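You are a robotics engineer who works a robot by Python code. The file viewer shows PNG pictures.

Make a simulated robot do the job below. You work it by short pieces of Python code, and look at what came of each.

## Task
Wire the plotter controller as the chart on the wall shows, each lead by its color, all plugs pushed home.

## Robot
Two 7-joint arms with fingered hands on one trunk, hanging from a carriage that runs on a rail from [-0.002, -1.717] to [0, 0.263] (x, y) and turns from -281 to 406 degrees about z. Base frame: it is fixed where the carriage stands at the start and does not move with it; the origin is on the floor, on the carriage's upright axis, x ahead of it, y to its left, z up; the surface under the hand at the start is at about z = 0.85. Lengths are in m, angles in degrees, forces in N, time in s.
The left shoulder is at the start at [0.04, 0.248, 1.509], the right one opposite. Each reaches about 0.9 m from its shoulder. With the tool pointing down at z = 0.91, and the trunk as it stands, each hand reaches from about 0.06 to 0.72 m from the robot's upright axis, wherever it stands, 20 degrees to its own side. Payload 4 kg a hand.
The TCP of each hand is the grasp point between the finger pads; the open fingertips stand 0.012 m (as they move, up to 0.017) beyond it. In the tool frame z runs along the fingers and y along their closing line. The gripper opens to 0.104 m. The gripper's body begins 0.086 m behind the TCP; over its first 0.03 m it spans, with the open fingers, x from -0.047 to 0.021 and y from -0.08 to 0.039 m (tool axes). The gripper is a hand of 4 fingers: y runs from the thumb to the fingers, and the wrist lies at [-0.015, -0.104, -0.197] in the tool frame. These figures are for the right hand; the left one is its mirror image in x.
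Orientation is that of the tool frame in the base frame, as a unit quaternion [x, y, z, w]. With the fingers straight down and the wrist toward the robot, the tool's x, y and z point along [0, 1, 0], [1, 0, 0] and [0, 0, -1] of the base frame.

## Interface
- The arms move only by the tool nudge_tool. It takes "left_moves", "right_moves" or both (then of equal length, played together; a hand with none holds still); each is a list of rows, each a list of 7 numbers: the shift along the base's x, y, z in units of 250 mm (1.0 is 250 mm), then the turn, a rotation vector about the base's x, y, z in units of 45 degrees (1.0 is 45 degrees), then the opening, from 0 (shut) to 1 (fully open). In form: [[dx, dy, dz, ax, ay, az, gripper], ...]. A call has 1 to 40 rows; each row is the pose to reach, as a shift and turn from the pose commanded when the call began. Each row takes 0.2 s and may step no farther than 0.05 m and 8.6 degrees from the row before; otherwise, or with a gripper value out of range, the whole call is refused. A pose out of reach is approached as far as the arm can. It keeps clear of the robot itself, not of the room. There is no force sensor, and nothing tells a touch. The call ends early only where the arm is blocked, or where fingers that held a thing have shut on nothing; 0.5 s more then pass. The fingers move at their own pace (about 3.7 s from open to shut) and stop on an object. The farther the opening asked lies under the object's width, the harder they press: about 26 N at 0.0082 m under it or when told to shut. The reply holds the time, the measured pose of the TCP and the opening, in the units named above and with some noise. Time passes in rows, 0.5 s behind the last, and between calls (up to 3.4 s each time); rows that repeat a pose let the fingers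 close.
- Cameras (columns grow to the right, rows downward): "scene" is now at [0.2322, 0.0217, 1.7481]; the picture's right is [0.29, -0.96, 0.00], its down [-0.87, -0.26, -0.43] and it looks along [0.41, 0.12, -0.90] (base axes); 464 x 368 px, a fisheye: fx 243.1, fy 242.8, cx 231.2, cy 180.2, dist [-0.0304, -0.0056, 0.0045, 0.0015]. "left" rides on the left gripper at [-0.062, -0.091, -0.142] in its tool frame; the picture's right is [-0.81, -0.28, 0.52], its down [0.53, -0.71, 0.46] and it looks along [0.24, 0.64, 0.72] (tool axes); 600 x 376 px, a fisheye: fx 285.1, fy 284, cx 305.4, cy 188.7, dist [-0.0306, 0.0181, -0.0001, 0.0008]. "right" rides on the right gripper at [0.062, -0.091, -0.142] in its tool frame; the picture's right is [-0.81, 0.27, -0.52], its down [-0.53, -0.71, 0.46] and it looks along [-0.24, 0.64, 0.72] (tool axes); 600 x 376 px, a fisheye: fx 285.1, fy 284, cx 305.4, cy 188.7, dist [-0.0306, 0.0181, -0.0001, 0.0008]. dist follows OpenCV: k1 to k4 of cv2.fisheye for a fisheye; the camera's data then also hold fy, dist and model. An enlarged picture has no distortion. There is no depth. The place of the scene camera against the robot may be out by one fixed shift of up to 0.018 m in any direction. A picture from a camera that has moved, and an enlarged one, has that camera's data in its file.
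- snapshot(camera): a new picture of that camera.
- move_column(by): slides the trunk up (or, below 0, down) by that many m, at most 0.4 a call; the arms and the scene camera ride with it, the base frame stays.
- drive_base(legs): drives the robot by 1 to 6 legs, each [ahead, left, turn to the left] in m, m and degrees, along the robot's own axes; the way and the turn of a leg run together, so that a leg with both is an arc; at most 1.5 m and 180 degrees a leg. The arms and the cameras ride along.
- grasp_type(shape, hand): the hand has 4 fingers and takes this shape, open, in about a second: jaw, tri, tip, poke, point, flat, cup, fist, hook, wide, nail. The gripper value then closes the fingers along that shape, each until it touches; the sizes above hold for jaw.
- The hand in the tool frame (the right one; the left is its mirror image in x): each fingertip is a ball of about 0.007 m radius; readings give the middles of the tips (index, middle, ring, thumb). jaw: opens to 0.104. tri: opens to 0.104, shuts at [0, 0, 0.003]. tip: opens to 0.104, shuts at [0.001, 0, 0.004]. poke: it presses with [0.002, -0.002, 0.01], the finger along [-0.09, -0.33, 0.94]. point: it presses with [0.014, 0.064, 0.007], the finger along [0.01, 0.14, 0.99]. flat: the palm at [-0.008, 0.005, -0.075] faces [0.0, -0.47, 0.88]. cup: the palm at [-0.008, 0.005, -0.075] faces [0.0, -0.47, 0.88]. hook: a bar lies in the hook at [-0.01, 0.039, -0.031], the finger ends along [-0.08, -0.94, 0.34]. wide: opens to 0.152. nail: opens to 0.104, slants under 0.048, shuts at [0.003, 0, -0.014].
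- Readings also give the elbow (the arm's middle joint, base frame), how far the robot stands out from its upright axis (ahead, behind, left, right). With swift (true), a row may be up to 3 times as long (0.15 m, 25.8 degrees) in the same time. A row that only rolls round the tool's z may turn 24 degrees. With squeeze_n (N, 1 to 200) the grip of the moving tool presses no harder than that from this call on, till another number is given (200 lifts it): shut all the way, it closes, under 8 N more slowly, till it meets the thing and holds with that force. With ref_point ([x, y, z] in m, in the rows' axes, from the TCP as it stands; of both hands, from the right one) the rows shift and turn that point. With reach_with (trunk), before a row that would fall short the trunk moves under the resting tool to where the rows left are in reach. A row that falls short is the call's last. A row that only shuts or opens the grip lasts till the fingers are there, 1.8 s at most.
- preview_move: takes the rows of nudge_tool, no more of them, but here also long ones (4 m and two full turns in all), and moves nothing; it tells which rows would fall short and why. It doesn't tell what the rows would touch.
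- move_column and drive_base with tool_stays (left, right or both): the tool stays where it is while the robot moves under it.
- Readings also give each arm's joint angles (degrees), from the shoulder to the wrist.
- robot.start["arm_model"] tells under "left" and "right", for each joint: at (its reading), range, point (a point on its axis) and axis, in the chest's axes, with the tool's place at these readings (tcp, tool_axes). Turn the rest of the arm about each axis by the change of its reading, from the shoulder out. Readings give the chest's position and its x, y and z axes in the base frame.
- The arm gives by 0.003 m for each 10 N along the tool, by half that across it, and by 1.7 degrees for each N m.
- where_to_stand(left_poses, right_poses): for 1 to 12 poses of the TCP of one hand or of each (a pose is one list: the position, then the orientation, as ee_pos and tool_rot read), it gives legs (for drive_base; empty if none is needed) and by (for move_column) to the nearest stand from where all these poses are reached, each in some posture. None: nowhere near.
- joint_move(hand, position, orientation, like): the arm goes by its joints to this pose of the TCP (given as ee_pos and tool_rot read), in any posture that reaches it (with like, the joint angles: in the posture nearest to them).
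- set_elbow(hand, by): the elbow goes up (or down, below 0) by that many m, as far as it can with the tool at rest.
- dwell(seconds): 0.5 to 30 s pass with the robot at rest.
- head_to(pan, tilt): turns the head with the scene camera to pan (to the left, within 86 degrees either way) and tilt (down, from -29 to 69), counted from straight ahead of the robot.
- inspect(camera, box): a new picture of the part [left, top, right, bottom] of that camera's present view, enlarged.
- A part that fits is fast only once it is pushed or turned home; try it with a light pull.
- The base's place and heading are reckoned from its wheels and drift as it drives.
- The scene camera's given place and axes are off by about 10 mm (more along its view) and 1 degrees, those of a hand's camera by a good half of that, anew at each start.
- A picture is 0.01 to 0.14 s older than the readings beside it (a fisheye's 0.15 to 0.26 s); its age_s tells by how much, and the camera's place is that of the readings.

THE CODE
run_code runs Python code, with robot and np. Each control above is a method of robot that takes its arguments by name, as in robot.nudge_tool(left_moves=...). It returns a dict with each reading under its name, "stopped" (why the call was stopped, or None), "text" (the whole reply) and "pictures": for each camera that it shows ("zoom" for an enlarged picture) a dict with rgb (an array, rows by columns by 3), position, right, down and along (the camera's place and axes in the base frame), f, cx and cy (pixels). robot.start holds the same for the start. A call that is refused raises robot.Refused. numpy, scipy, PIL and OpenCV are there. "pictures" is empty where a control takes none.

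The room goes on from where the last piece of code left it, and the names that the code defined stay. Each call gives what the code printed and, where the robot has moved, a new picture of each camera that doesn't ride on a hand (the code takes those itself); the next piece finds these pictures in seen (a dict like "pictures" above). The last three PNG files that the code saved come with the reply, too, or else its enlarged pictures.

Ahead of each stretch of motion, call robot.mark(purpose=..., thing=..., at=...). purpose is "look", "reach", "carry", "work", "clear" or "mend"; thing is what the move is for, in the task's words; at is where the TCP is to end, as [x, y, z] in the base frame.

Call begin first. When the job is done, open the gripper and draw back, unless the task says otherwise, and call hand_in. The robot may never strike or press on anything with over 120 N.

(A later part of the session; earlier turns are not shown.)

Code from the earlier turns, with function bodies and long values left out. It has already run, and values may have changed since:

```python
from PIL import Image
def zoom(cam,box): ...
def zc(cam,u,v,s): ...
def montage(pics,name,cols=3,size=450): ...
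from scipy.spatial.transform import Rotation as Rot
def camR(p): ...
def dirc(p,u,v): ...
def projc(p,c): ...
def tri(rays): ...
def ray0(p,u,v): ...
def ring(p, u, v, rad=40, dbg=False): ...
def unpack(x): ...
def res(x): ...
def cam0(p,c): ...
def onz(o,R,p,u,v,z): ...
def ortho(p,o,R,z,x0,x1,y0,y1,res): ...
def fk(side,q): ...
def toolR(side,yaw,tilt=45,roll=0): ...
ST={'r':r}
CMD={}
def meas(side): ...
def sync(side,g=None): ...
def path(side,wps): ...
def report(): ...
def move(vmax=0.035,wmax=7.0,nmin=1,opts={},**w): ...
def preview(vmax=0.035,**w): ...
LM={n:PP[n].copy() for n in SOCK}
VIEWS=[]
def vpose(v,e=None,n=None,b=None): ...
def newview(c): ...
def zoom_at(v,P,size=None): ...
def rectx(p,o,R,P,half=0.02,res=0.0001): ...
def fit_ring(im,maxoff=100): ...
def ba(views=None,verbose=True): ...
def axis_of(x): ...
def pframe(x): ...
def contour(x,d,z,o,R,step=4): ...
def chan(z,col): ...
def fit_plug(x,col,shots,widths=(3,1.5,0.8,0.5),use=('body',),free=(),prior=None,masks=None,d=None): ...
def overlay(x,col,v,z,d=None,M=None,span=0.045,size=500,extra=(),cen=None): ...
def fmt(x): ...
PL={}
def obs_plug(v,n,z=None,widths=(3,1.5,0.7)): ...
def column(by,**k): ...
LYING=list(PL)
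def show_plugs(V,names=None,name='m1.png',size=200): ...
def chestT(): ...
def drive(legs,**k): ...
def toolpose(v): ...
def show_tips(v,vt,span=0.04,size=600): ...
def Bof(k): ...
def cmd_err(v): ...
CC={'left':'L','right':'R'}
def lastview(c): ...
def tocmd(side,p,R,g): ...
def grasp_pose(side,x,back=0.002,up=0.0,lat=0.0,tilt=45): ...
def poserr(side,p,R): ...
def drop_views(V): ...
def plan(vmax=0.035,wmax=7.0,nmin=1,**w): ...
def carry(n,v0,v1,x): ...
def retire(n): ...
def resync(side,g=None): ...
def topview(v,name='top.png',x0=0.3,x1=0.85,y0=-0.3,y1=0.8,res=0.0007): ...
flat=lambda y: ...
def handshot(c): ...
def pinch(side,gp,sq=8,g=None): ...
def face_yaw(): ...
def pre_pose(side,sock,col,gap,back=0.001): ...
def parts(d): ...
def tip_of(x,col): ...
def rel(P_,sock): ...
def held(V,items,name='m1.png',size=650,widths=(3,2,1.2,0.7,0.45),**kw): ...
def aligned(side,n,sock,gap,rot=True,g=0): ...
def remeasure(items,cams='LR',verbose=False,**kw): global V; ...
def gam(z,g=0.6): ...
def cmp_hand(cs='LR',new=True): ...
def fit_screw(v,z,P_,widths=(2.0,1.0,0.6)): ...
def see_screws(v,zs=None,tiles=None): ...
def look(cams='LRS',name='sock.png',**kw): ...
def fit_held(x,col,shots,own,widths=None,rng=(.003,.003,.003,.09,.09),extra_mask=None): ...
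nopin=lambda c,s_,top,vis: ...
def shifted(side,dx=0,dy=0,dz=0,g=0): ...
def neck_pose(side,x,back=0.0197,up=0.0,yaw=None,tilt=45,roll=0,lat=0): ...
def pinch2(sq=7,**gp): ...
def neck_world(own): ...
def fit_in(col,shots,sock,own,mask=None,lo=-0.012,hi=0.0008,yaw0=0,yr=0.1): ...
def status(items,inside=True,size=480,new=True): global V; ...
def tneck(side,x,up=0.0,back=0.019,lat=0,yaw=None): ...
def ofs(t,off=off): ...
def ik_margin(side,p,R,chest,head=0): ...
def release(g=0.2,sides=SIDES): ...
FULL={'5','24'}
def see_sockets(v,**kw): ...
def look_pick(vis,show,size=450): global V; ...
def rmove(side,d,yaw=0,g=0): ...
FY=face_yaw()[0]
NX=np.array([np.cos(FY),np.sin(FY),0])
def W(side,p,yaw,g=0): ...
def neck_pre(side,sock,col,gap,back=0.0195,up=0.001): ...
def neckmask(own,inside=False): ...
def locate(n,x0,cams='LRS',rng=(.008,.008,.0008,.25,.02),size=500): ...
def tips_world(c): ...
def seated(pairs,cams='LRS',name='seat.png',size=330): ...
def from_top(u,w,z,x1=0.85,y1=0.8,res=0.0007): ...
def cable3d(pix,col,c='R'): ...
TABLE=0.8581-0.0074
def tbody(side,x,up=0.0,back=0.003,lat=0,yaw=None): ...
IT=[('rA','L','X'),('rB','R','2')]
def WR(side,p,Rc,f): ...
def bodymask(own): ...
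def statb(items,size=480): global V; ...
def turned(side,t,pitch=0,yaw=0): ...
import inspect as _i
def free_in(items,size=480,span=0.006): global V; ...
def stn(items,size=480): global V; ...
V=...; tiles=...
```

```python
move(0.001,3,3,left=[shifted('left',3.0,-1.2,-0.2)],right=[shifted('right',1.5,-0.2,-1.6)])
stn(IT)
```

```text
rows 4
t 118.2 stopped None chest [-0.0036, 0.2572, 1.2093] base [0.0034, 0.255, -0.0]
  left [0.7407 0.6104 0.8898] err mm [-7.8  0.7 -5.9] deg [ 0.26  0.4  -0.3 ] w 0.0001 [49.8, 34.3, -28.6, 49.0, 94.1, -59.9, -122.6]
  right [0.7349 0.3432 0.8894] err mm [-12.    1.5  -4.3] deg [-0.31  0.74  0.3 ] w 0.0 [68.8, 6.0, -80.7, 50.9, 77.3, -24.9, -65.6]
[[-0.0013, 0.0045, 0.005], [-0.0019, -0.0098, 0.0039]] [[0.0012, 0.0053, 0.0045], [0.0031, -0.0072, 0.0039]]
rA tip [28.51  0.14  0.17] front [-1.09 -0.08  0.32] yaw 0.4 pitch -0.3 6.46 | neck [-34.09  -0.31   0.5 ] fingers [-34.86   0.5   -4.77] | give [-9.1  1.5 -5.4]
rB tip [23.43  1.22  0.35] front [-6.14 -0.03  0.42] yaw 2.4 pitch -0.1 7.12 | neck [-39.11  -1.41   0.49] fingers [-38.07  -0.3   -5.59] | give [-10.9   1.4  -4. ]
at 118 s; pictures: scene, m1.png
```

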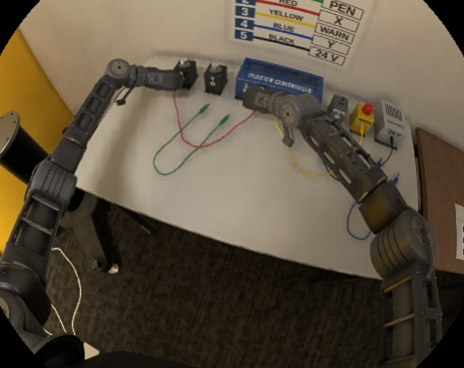

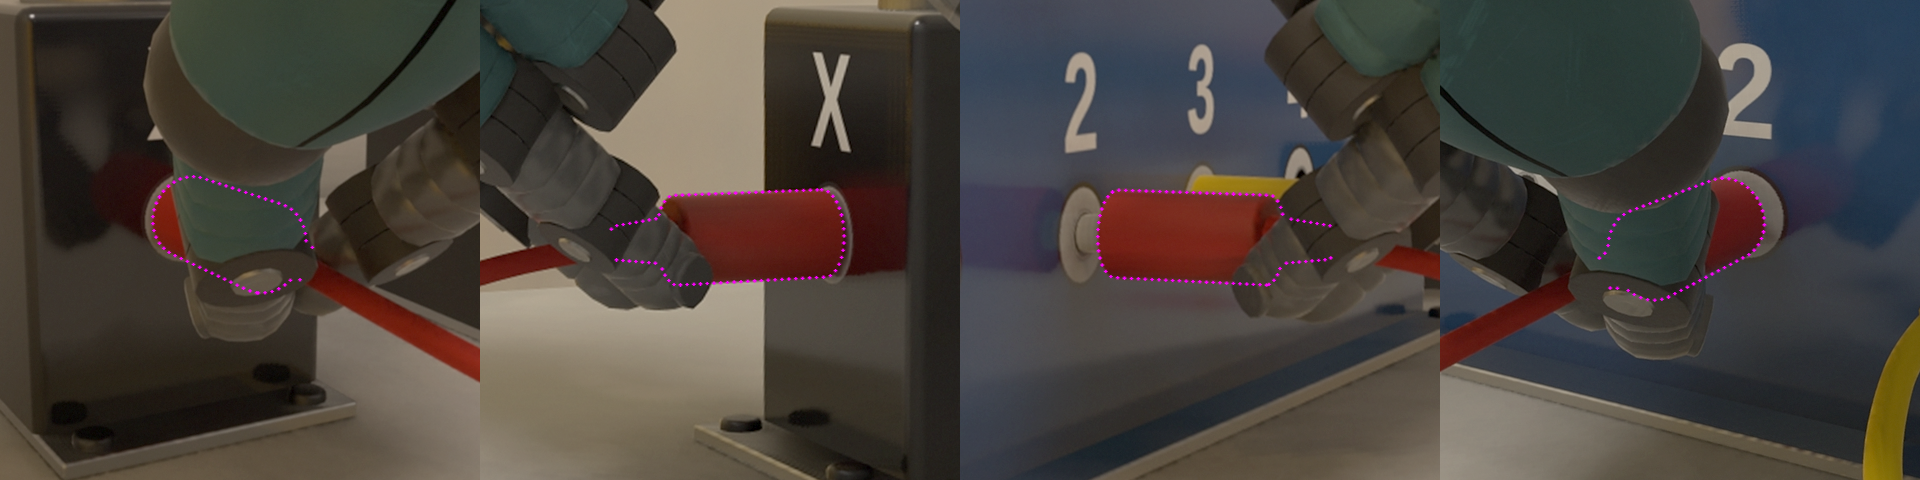

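```python
move(0.002,3,3,left=[shifted('left',3.2,-0.2,0.2)],right=[shifted('right',7.0,0.7,0.0)])
stn(IT)
```

```text
rows 4
t 119.3 stopped None chest [-0.0039, 0.2571, 1.2103] base [0.0034, 0.255, -0.0]
  left [0.7411 0.6104 0.8908] err mm [-10.6   0.9  -5.1] deg [ 0.2   0.65 -0.46] w 0.0001 [50.5, 33.8, -28.7, 47.7, 94.0, -60.2, -123.0]
  right [0.7403 0.3421 0.8899] err mm [-13.6  -0.3  -3.8] deg [-0.16  0.85  0.24] w 0.0 [68.7, 4.3, -79.3, 47.4, 80.3, -25.3, -70.1]
[[-0.0006, 0.0051, 0.0043], [-0.0019, -0.0098, 0.0039]] [[0.0015, 0.0053, 0.0035], [0.0031, -0.0072, 0.0039]]
rA tip [29.84 -0.76  0.27] front [ 0.25 -0.08  0.17] yaw -1.3 pitch 0.2 6.68 | neck [-32.74   0.68   0.06] fingers [-33.47   0.13  -4.49] | give [-10.9   1.5  -5.9]
rB tip [29.7  -0.51  0.03] front [ 0.1  -0.28  0.29] yaw -0.5 pitch -0.5 6.7 | neck [-32.89  -0.02   0.59] fingers [-32.63  -0.37  -5.51] | give [-12.    0.7  -4.3]
at 119 s; pictures: scene, m1.png
```

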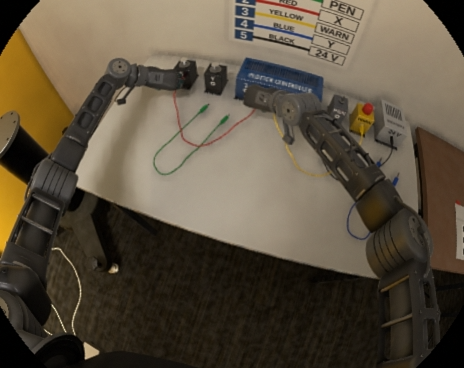

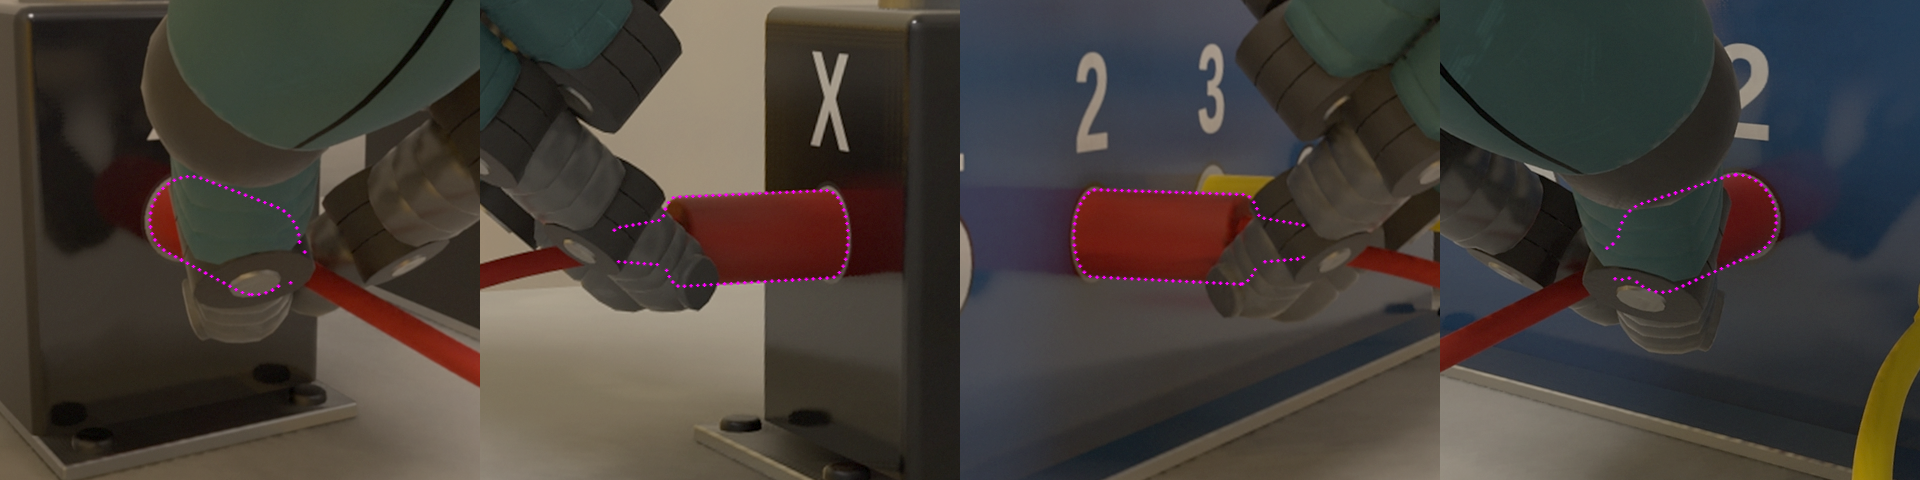

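```python
robot.mark(purpose='work',thing='light pull on the red plugs in X and 2',at=list(map(float,LM['X']-NX*0.04)))
move(0.005,3,1,left=[shifted('left',0.5,0,0),shifted('left',-12.5,0.3,-3.8)],right=[shifted('right',1.5,0,0.2),shifted('right',-13.3,1.8,-3.4)])
stn(IT)
V['S']=look('S',minin=0.55,maxoff=120,name=None)['S'];ba(verbose=False);topview(V['S'])
```

```text
rows 5
t 120.6 stopped None chest [-0.0011, 0.2581, 1.2108] base [0.0034, 0.255, -0.0]
  left [0.7389 0.6101 0.8916] err mm [-0.3  0.3 -0.5] deg [ 0.18 -0.06 -0.08] w 0.0001 [47.9, 35.1, -28.1, 51.6, 94.1, -59.2, -121.8]
  right [0.7387 0.3423 0.8899] err mm [-1.9 -1.9 -0.4] deg [-0.38  0.23  0.14] w 0.0 [68.5, 6.1, -80.7, 51.2, 75.8, -24.4, -64.3]
[[-0.0006, 0.0051, 0.0043], [-0.0009, -0.009, 0.0039]] [[0.0017, 0.0051, 0.0043], [0.0018, -0.0076, 0.0047]]
rA tip [29.74 -0.03  0.14] front [ 0.14 -0.09  0.37] yaw 0.1 pitch -0.5 6.8 | neck [-32.86  -0.16   0.64] fingers [-34.18  -0.57  -4.03] | give [ 0.5  0.9 -2.1]
rB tip [29.61 -0.58 -0.03] front [ 0.02 -0.14  0.34] yaw -0.8 pitch -0.7 7.02 | neck [-32.98   0.35   0.76] fingers [-32.52  -0.84  -5.5 ] | give [ 0.4 -1.3 -0.7]
at 121 s; pictures: scene, m1.png, top.png
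```

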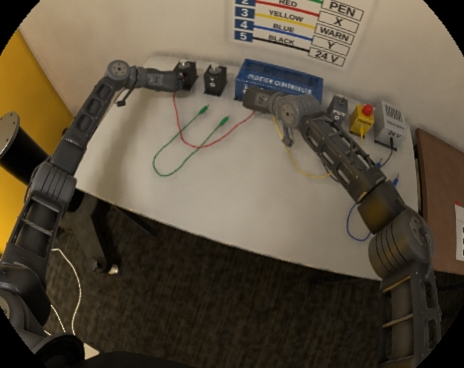

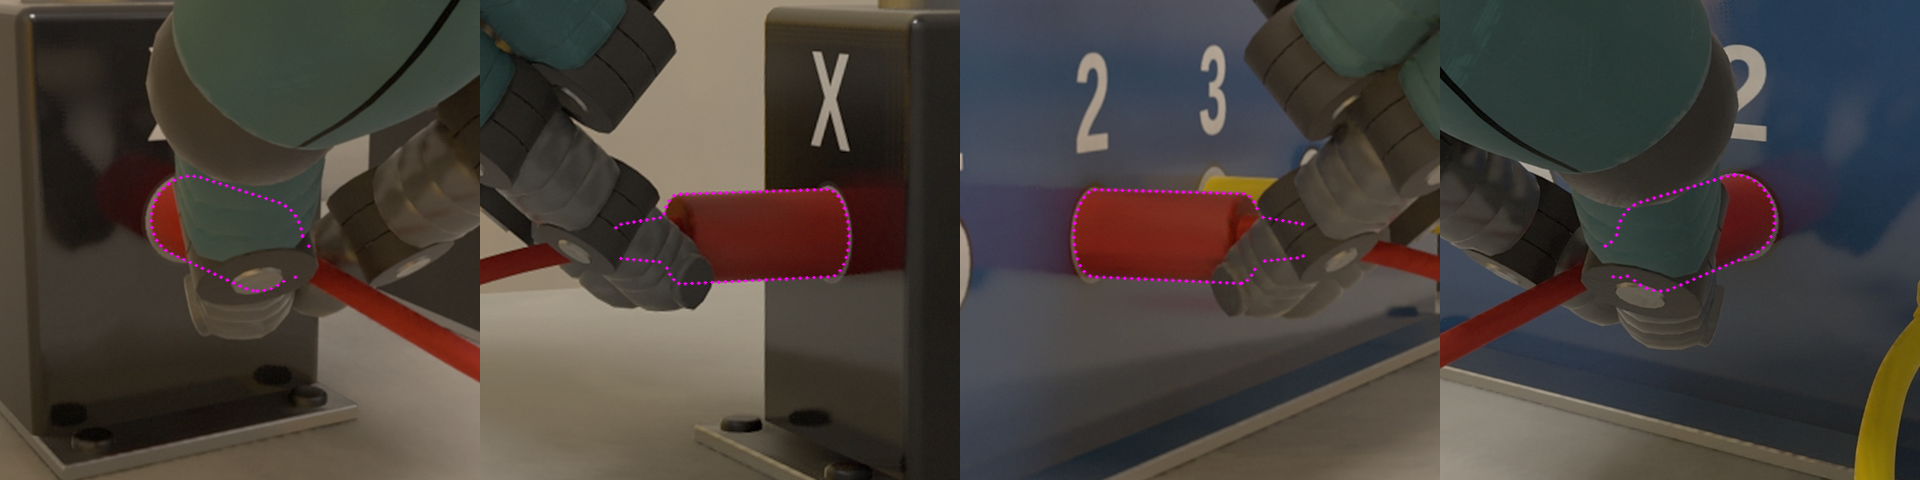

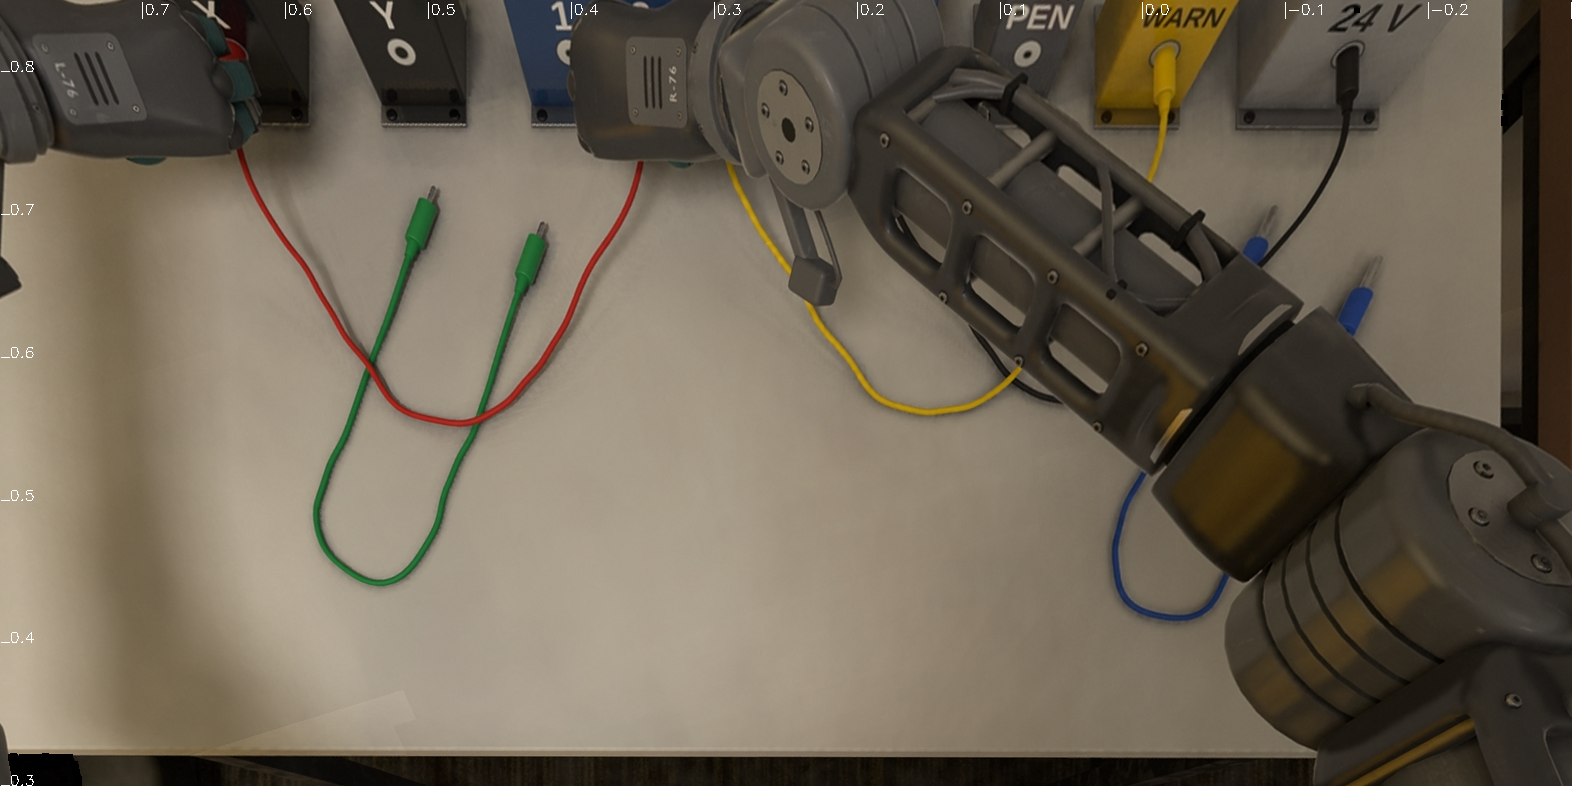

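```python
FULL|={'X','2'}
for v in VIEWS[-46:]:
    if v['c']!='S':
        c=v['cmd'];M_=c[1].as_matrix()
        print(v['c'],v['base'],np.round(c[0],4),'yaw %.1f tilt %.1f'%(np.degrees(np.arctan2(M_[1,2],M_[0,2])),np.degrees(np.arccos(-M_[2,2]))),'ytilt %.1f'%np.degrees(np.arcsin(M_[2,1])),c[2])
print({n:fmt(PL[n]) for n in PL},LYING,TABLE)
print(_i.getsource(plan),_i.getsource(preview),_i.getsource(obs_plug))
```

```text
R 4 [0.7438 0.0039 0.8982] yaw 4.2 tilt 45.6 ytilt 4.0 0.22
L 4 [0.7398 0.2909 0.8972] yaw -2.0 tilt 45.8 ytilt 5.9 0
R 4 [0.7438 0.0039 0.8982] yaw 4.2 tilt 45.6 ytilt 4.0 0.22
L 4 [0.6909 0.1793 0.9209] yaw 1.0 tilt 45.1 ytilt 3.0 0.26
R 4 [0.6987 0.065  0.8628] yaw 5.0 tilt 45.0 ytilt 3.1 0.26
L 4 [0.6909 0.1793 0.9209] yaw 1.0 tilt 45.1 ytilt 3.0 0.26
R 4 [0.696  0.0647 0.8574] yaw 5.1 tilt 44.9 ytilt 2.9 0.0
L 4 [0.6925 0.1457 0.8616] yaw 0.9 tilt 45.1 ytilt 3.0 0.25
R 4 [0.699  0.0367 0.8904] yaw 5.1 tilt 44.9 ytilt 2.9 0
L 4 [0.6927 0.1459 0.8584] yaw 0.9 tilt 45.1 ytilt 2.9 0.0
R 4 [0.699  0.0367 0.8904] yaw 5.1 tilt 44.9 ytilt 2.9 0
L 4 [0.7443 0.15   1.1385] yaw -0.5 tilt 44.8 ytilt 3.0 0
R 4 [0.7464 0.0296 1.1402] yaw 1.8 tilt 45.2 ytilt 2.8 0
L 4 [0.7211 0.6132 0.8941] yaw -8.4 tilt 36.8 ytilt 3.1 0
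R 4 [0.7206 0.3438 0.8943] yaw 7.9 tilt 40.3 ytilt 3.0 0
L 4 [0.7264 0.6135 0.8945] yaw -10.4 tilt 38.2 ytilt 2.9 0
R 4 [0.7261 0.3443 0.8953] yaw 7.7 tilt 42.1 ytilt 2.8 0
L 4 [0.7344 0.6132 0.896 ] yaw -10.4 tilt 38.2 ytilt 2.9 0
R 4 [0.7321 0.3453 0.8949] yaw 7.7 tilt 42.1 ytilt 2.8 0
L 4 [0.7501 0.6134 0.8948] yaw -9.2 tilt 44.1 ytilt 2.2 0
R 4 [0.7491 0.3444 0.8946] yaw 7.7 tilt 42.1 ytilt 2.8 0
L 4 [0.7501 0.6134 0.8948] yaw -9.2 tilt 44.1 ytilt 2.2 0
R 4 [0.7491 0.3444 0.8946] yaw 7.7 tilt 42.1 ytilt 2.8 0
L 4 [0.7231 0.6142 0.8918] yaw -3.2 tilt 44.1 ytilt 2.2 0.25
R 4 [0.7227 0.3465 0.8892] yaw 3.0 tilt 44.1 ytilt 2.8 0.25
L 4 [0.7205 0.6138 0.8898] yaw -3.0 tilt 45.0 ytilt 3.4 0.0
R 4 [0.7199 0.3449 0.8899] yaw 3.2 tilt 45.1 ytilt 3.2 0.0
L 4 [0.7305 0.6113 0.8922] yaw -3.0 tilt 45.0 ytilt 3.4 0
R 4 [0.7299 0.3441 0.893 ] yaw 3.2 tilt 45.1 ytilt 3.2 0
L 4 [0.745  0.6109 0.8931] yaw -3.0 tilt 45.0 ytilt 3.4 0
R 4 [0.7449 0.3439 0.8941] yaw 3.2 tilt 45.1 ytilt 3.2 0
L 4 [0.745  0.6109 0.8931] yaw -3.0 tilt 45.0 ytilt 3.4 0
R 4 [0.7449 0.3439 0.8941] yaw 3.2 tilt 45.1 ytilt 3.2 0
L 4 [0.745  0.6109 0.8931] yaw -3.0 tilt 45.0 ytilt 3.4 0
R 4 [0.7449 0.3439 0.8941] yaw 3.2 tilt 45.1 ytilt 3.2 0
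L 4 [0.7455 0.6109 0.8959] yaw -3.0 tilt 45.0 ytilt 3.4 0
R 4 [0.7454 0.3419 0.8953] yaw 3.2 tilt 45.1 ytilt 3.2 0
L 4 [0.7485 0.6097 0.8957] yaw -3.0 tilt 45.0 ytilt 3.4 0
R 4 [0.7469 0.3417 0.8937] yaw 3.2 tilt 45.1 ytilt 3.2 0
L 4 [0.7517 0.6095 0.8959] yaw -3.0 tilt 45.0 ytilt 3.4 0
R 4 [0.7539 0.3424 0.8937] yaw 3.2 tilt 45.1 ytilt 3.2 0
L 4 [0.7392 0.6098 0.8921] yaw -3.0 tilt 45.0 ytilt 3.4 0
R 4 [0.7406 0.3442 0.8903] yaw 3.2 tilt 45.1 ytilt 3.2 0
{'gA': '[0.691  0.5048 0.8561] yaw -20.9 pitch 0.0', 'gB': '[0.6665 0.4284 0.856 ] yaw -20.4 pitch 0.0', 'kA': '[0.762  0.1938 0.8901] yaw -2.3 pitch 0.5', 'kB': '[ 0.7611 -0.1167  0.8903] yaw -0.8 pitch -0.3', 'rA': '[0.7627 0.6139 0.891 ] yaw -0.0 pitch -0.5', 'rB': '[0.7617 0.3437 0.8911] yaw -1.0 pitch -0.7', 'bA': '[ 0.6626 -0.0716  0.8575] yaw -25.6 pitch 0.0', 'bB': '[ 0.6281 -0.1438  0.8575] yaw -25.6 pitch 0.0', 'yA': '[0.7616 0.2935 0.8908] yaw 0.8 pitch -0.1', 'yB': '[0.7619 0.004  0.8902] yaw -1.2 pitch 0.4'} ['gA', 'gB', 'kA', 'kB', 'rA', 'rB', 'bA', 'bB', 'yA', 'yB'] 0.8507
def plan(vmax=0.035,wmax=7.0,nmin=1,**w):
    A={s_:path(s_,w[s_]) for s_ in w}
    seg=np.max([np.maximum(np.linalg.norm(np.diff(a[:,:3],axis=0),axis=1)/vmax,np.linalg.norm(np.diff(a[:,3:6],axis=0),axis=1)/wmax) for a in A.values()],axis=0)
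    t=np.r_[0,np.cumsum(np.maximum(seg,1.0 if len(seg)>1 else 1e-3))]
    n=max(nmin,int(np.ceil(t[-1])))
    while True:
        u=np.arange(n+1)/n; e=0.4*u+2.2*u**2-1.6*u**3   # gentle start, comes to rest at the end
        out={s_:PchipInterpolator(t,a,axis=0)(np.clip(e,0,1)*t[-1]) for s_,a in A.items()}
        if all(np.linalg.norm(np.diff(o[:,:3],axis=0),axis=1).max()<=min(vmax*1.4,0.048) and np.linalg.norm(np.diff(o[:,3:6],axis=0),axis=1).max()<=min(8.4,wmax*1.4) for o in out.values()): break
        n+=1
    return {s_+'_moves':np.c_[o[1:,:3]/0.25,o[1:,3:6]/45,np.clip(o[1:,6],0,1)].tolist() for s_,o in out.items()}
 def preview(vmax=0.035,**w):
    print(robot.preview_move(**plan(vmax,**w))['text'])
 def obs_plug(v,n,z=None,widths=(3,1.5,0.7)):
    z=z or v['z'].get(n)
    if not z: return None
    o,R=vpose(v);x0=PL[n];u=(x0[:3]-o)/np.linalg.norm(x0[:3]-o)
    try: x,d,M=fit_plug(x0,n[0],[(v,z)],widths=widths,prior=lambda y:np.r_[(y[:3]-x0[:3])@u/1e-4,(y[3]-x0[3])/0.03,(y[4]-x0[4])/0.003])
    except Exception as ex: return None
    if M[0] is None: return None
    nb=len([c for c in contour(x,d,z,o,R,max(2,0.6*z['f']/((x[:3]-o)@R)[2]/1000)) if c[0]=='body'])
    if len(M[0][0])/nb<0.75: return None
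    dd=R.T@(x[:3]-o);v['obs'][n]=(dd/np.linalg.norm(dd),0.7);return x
at 121 s; pictures: none, as the robot has not moved
```

```python
tl_=locate('gA',PL['gA'].copy())+locate('gB',PL['gB'].copy());montage(tl_,'m1.png',6,330)
print({n:LM.get(n) for n in ('gA','gB','bA','bB')})
gl=tbody('left',PL['gA'],up=-0.002,back=0.003);gr=tbody('right',PL['gB'],up=-0.002,back=0.003)
print(gl[0],gr[0])
BASE={'left':np.array([-1,0.7,-0.8])*1e-3,'right':np.array([-1.4,-1.7,0.4])*1e-3}
def tob(side,p,R,g):
    t=tocmd(side,np.array(p,float),R,g);return (t[0]+cmd_err(lastview(CC[side]))[0]-BASE[side],t[1],g)
def mid(side,p,Rc,f,g):
    t=tob(side,p,Rc,g);R0_=CMD[side][1];return (t[0],Rot.from_rotvec((Rc*R0_.inv()).as_rotvec()*f)*R0_,g)
TL=tob('left',gl[0]+[0,0,0.005],gl[1],0.24);TR=tob('right',gr[0]+[-0.008,-0.034,0.068],gr[1],0.24)
wl=[mid('left',[0.722,0.603,0.922],TL[1],0.1,0.24),mid('left',gl[0]+[-0.002,0.012,0.05],TL[1],0.9,0.24),TL]
wr=[mid('right',[0.724,0.348,0.922],TR[1],0.1,0.24),mid('right',gr[0]+[0.0,-0.04,0.07],TR[1],0.9,0.24),TR]
preview(left=wl,right=wr)
preview(left=wl[:2]+[tob('left',gl[0]+[0.012,0.033,0.035],gl[1],0)]*2,right=wr+[tob('right',*gr,0.24)])
```

```text
gA [0.6909 0.5049 0.8567] yaw -20.9 pitch 0.3 dz -0.14 6.259303534988705
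gB [0.6663 0.4286 0.8566] yaw -20.5 pitch 0.3 dz -0.22 5.785182762662616
{'gA': array([0.6907, 0.5049, 0.8568]), 'gB': array([0.666 , 0.4285, 0.8568]), 'bA': array([ 0.6621, -0.0712,  0.858 ]), 'bB': array([ 0.6276, -0.1434,  0.858 ])}
[0.6862 0.5071 0.8583] [0.6615 0.4299 0.8585]
every row is in reach
left fingertips at the last pose, as now bent (base frame): [[0.687, 0.5, 0.861], [0.656, 0.524, 0.91], [0.663, 0.524, 0.927], [0.692, 0.513, 0.86]]
right fingertips at the last pose, as now bent (base frame): [[0.656, 0.399, 0.923], [0.617, 0.402, 0.972], [0.622, 0.398, 0.99], [0.651, 0.388, 0.921]]
every row is in reach
left fingertips at the last pose, as now bent (base frame): [[0.699, 0.533, 0.891], [0.668, 0.557, 0.94], [0.675, 0.557, 0.957], [0.704, 0.546, 0.89]]
right fingertips at the last pose, as now bent (base frame): [[0.664, 0.433, 0.855], [0.625, 0.436, 0.904], [0.63, 0.432, 0.922], [0.659, 0.422, 0.853]]
at 121 s; pictures: scene, m1.png
```

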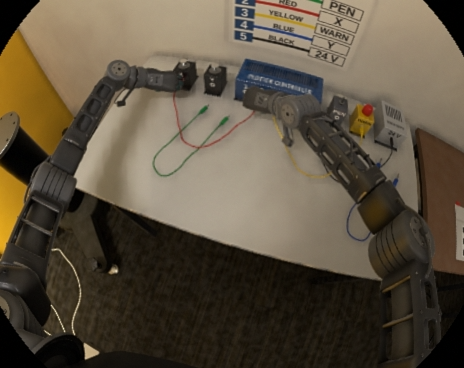

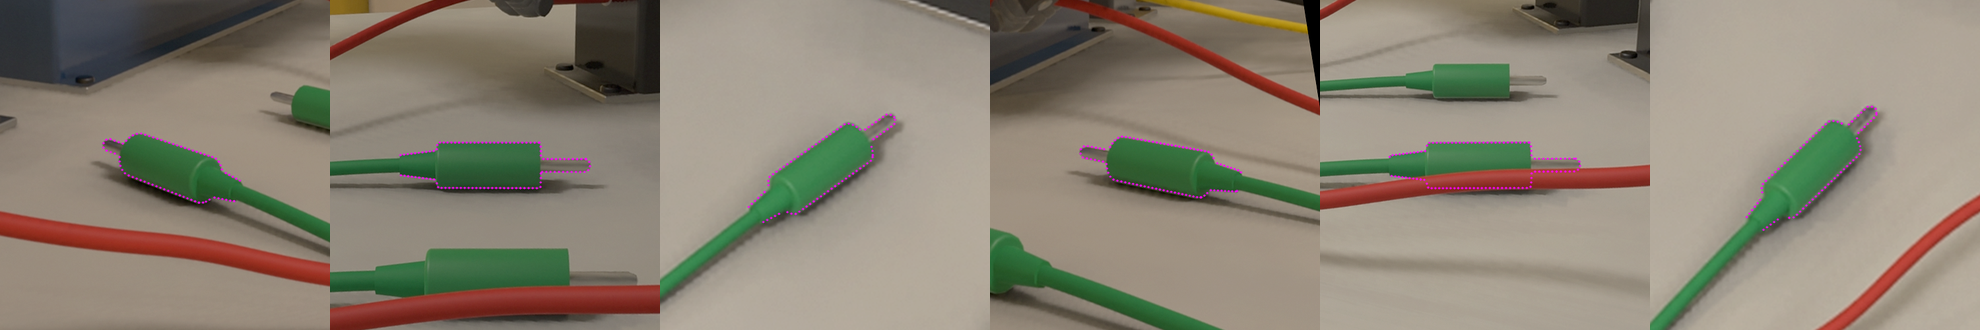

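```python
robot.mark(purpose='clear',thing='red plugs',at=[0.722,0.603,0.922])
release(0.24)
robot.mark(purpose='reach',thing='plugs of the green lead',at=list(map(float,gl[0])))
move(0.028,6,left=wl,right=wr)
V=look('LR',minin=0.55,maxoff=120,name=None);ba(verbose=False)
show_plugs(V,['gA','gB'],size=450)
poserr('left',*gl)
```

```text
[[[0.0001, 0.0193, 0.0035], [-0.0007, -0.0202, 0.0032]], [[0.0, 0.0194, 0.0042], [0.0, -0.0211, 0.0029]]] None
rows 8
t 123.9 stopped None chest [-0.001, 0.258, 1.2105] base [0.0034, 0.255, -0.0]
  left [0.687  0.5047 0.8637] err mm [ 0.  -0.7 -0.4] deg [-0.2  -0.18 -0.22] w 0.0251 [43.8, 32.3, -30.9, 58.1, 98.6, -68.8, -131.5]
  right [0.6521 0.3946 0.9252] err mm [-2.5 -2.  -0.9] deg [0.05 0.16 0.01] w 0.024 [64.2, 4.0, -78.8, 75.2, 17.5, -51.1, 0.4]
left actual - wanted mm [-0.5  0.3  5.8] deg [-0.43 -0.16 -0.05]
at 124 s; pictures: scene, m1.png
```

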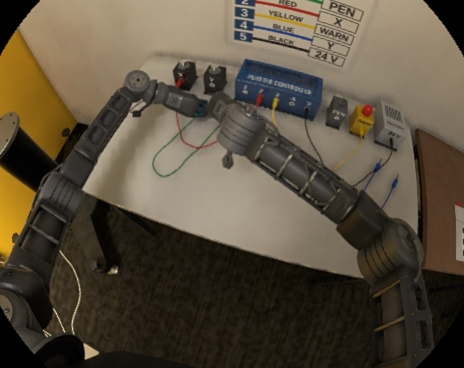

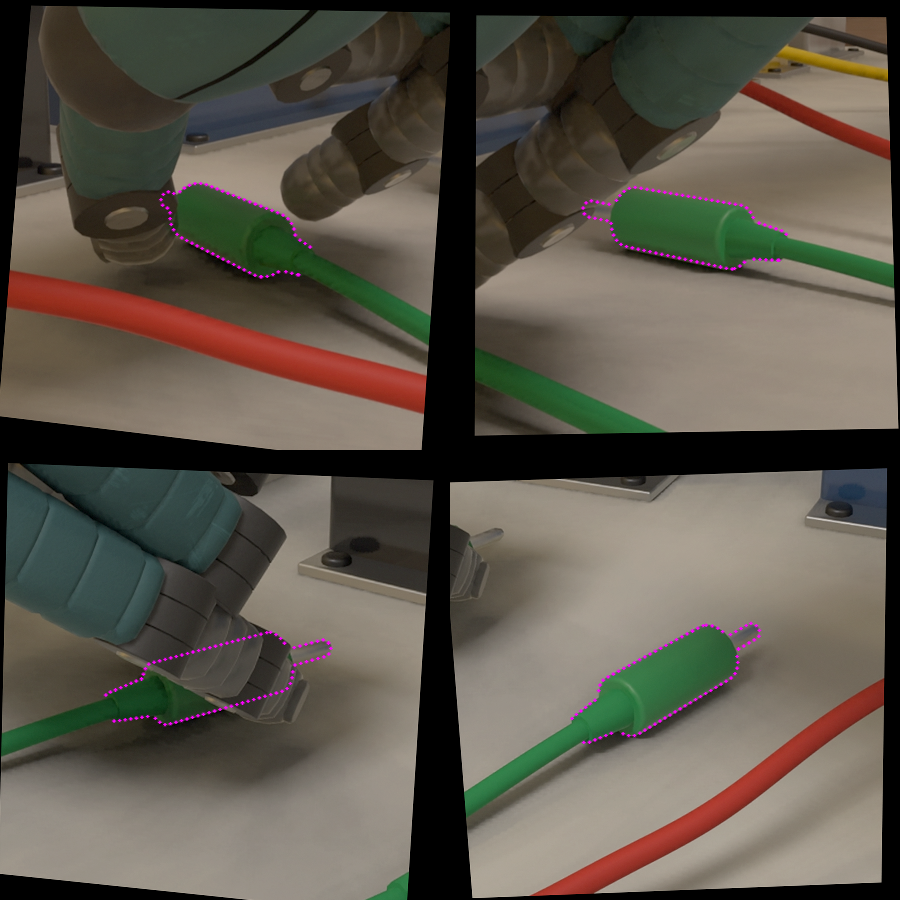

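```python
look_pick([('L','gB'),('R','gB'),('L','gA')],['gA','gB'])
gl=tbody('left',PL['gA'],up=-0.0022,back=0.003);gr=tbody('right',PL['gB'],up=-0.0022,back=0.003)
poserr('left',*gl)
pinch2(7,left=gl)
V=look('LR',minin=0.55,maxoff=120,name=None);ba(verbose=False)
show_plugs(V,['gA','gB'],name='m2.png',size=450)
poserr('left',*gl);print(neck_world('L'),PL['gA'])
```

```text
L gB seen
R gB seen
L gA seen
left actual - wanted mm [-0.5  0.5  6. ] deg [-0.43 -0.13 -0.04]
t 125.7 stopped None chest [-0.0006, 0.2579, 1.2105] base [0.0034, 0.255, -0.0]
  left [0.6884 0.5046 0.8604] err mm [ 1.  -0.4  2.3] deg [-0.23 -0.38 -0.34] w 0.0074 [44.0, 31.9, -31.1, 57.6, 98.2, -68.7, -131.7]
  right [0.6519 0.3949 0.9265] err mm [-2.7 -1.7  0.4] deg [-0.02  0.06  0.12] w 0.024 [64.2, 3.9, -78.8, 75.1, 17.5, -51.1, 0.4]
[[-0.0014, 0.0101, 0.0045], [0.009, -0.0037, -0.0509], [0.0249, -0.0067, -0.0592], [0.0014, -0.0117, 0.0037]]
left actual - wanted mm [ 1.4 -0.9  2.1] deg [-0.04 -0.23 -0.05]
[0.6905 0.5058 0.8572] [ 0.6909  0.5048  0.8567 -0.3642  0.0045]
at 126 s; pictures: scene, m1.png, m2.png
```

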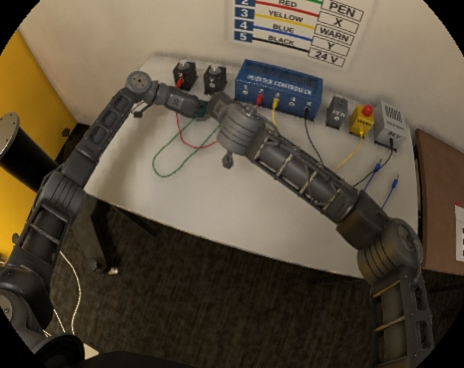

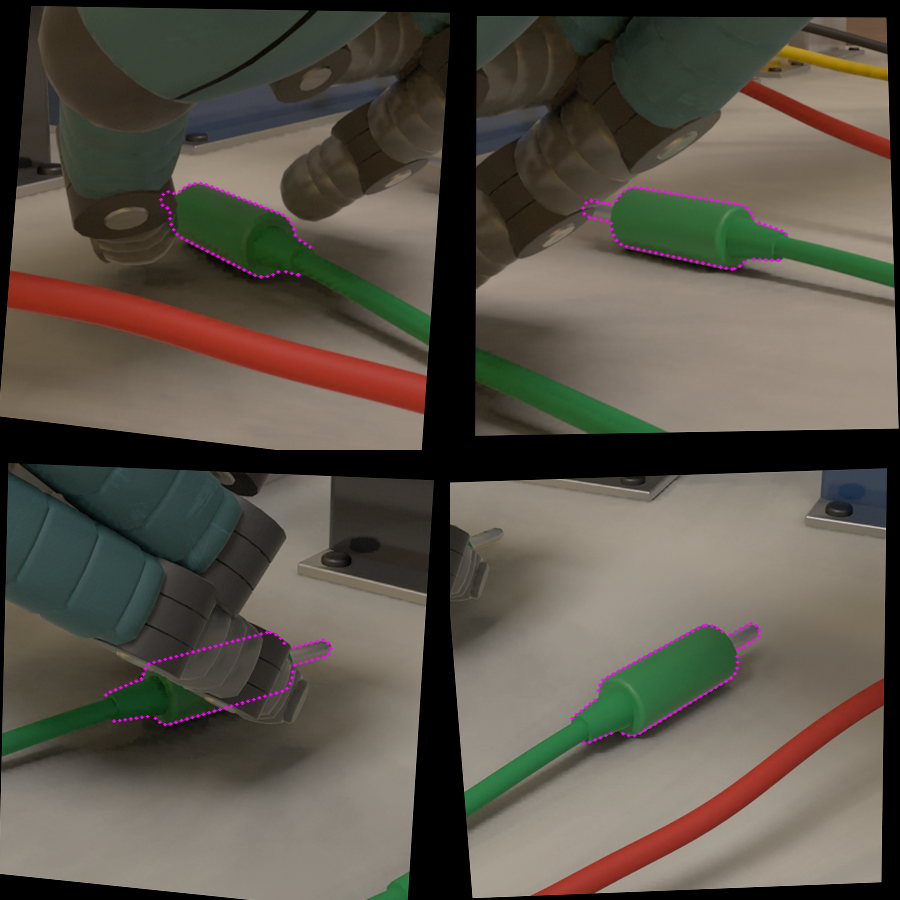

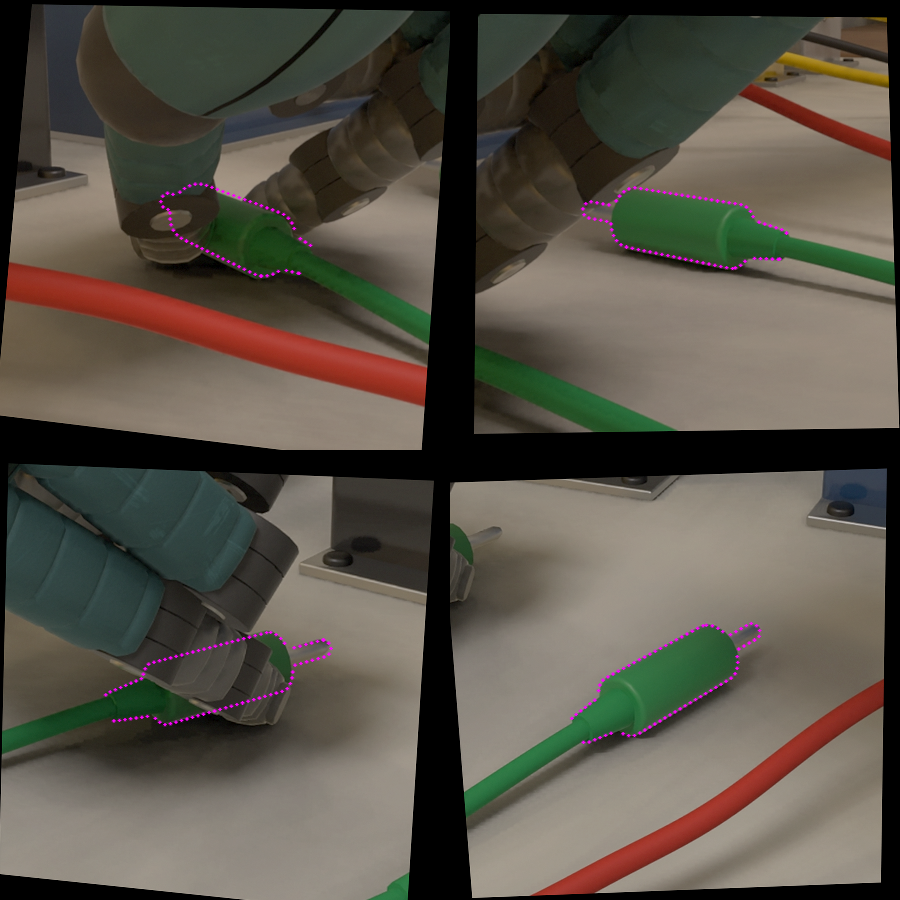

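```python
retire('gA');VL0=V['L']
robot.mark(purpose='reach',thing='second plug of the green lead',at=list(map(float,gr[0])))
gr=tbody('right',PL['gB'],up=-0.0022,back=0.004)
TR=tocmd('right',gr[0]+[0,0,0.005],gr[1],0.24)
move(0.022,6,left=[rmove('left',[0.008,0.022,0.024]),rmove('left',[0.012,0.034,0.036])],right=[(TR[0]+[-0.002,-0.008,0.034],TR[1],0.24),TR])
V=look('LR',minin=0.55,maxoff=120,name=None);ba(verbose=False)
PL['gA']=carry('gA',VL0,V['L'],PL['gA'])
show_plugs(V,['gA','gB'],size=450)
poserr('right',*gr);print(ST['r']['left_fingertips'])
```

```text
rows 4
t 127.1 stopped None chest [-0.0007, 0.2577, 1.2084] base [0.0034, 0.255, -0.0]
  left [0.6985 0.5407 0.8947] err mm [-0.9  1.7  0.6] deg [-0.05  0.   -0.29] w 0.0077 [48.6, 33.3, -30.1, 53.5, 98.9, -73.6, -132.4]
  right [0.6581 0.4274 0.8641] err mm [-3.1 -3.2  1. ] deg [-0.2   0.14  0.14] w 0.024 [63.6, -4.4, -85.6, 60.2, 14.5, -42.9, 6.4]
right actual - wanted mm [-1.4  0.2  6.3] deg [-0.08  0.12 -0.07]
[[-0.0014, 0.0101, 0.0045], [0.0092, -0.0034, -0.0555], [0.0244, -0.0058, -0.0619], [0.001, -0.0131, 0.0027]]
at 127 s; pictures: scene, m1.png
```

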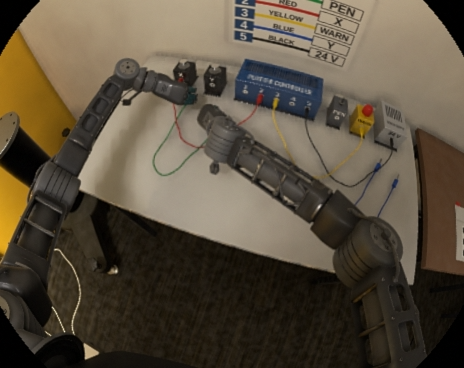

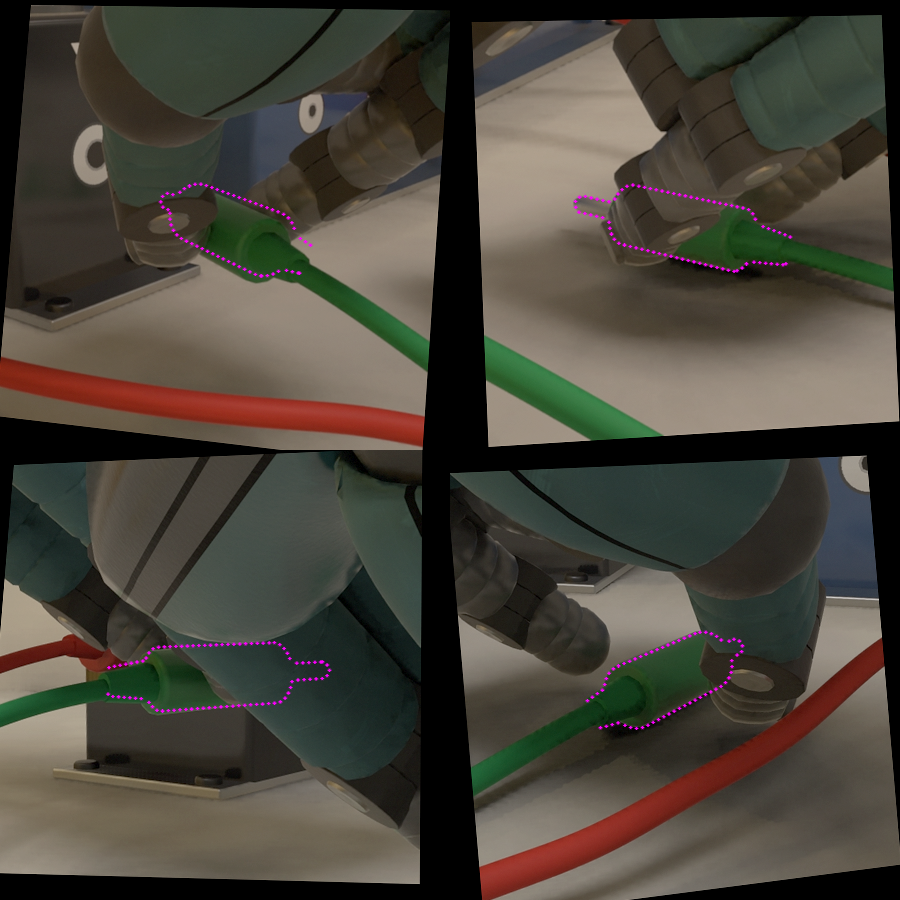

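```python
pinch2(7,right=gr)
V=look('LRS',minin=0.55,maxoff=120,name=None);ba(verbose=False)
show_plugs({c:V[c] for c in 'LR'},['gA','gB'],size=400);topview(V['S'])
poserr('right',*gr);print(neck_world('R'),PL['gB'])
retire('gB');VR0=V['R'];VL0=V['L']
```

```text
t 129.3 stopped None chest [-0.0002, 0.2581, 1.2084] base [0.0034, 0.255, -0.0]
  left [0.7004 0.5403 0.8933] err mm [ 1.   1.3 -0.8] deg [-0.05  0.   -0.29] w 0.0074 [48.6, 33.3, -30.1, 53.5, 98.9, -73.6, -132.4]
  right [0.6601 0.4307 0.8594] err mm [-2.4  0.3  2.6] deg [ 0.09 -0.07  0.23] w 0.0047 [63.2, -4.7, -85.6, 59.3, 13.7, -42.0, 6.7]
[[0.0005, 0.011, 0.0055], [-0.0079, -0.0026, -0.0529], [-0.0248, -0.0068, -0.0611], [-0.0012, -0.0104, 0.0029]]
right actual - wanted mm [1.5 1.6 2.7] deg [ 0.24 -0.22  0.16]
[0.6652 0.431  0.8583] [ 0.6662  0.4285  0.8566 -0.358   0.0052]
at 129 s; pictures: scene, m1.png, top.png
```

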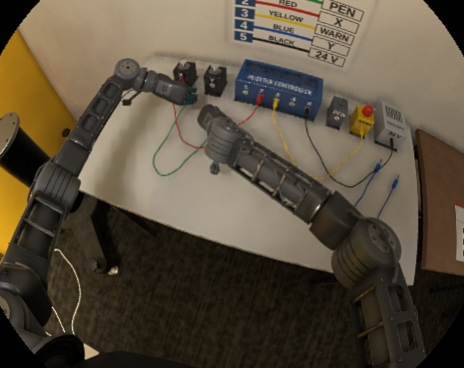

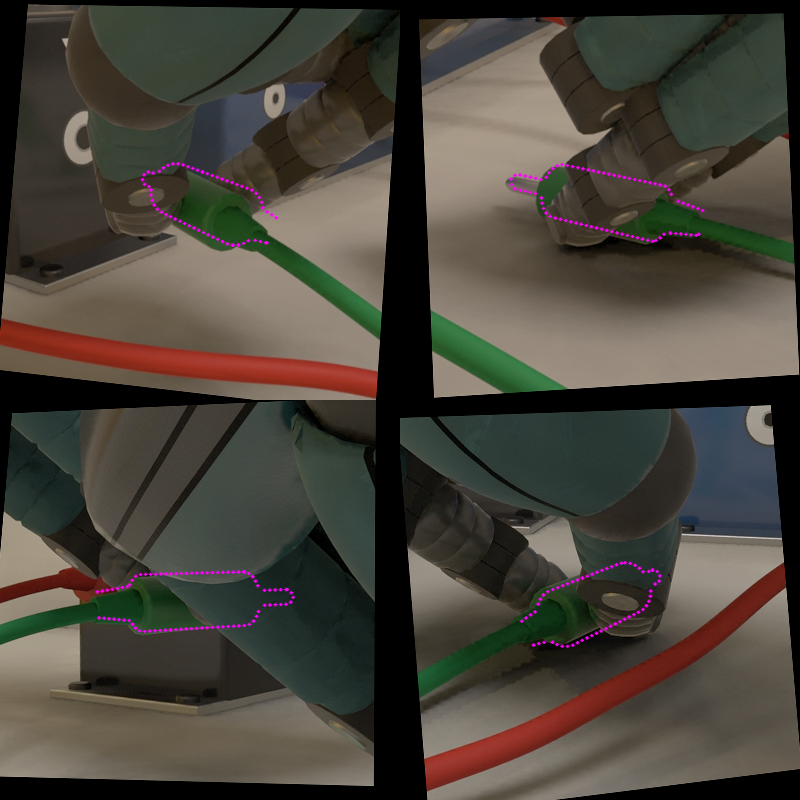

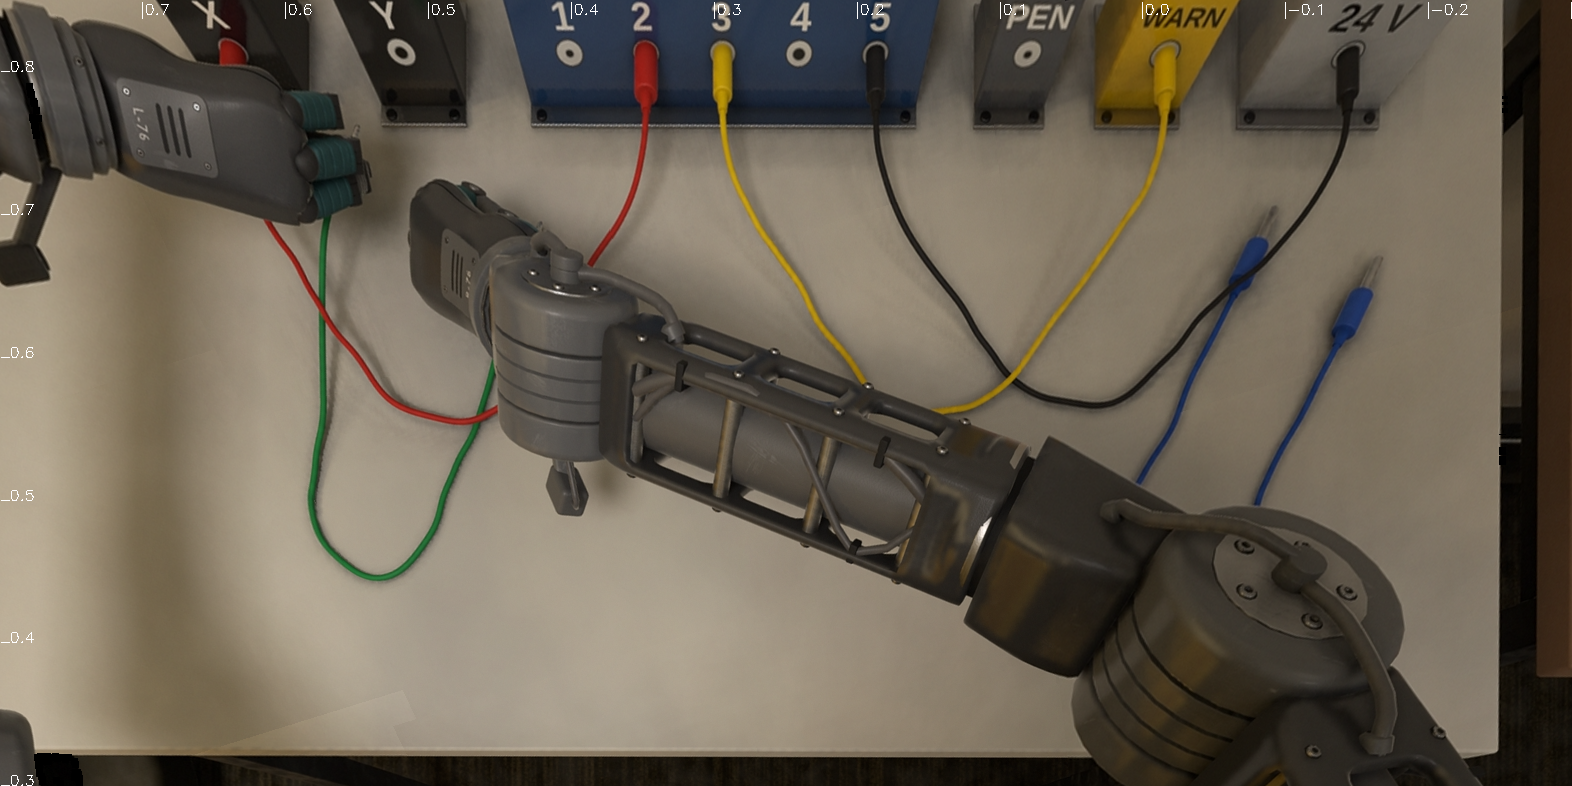

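```python
wl=[tob('left',[0.712,0.538,0.915],toolR('left',-19,45,-3),0),tob('left',[0.733,0.536,0.975],toolR('left',-12,45,-3),0),tob('left',[0.745,0.535,1.06],toolR('left',-6,45,-3),0),tob('left',[0.74,0.53,1.14],toolR('left',-3,45,-3),0)]
wr=[tob('right',[0.672,0.426,0.885],toolR('right',-19,45,3),0),tob('right',[0.715,0.414,0.96],toolR('right',-10,45,3),0),tob('right',[0.742,0.408,1.06],toolR('right',-2,45,3),0),tob('right',[0.74,0.40,1.14],toolR('right',2,45,3),0)]
t=robot.preview_move(**plan(0.028,6,left=wl,right=wr))['text'];print(t)
if t.startswith('every row'):
    robot.mark(purpose='carry',thing='green lead, out from under the red lead',at=[0.74,0.53,1.14])
    move(0.028,6,left=wl,right=wr)
    print(ST['r']['left_fingertips'][::3],ST['r']['right_fingertips'][::3])
    a=robot.snapshot(camera='left')['pictures']['left']['rgb'];b=robot.snapshot(camera='right')['pictures']['right']['rgb']
    Image.fromarray(np.hstack([a,b])).resize((1800,564)).save('hands.png')
    Image.fromarray(zoom('scene',[90,20,350,230])['rgb']).save('sc.png')
```

```text
every row is in reach
left fingertips at the last pose, as now bent (base frame): [[0.742, 0.518, 1.138], [0.709, 0.535, 1.185], [0.715, 0.538, 1.202], [0.744, 0.541, 1.139]]
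right fingertips at the last pose, as now bent (base frame): [[0.741, 0.41, 1.136], [0.708, 0.393, 1.182], [0.714, 0.388, 1.2], [0.742, 0.388, 1.137]]
rows 11
t 132.0 stopped None chest [-0.0002, 0.2576, 1.2084] base [0.0034, 0.255, -0.0]
  left [0.7406 0.5295 1.1416] err mm [-0.1  1.2  0.8] deg [ 0.29 -0.17 -0.35] w 0.0074 [69.0, 35.9, -33.6, 65.5, 87.2, -72.2, -93.3]
  right [0.7388 0.3985 1.1397] err mm [-2.3 -2.2  0.1] deg [-0.19  0.12 -0.12] w 0.0029 [90.7, -0.4, -75.4, 49.4, 82.0, -44.1, -57.8]
[[-0.0014, 0.0101, 0.0045], [0.001, -0.0131, 0.0027]] [[0.002, 0.0102, 0.0051], [-0.0011, -0.0129, 0.0029]]
at 133 s; pictures: scene, hands.png, sc.png
```

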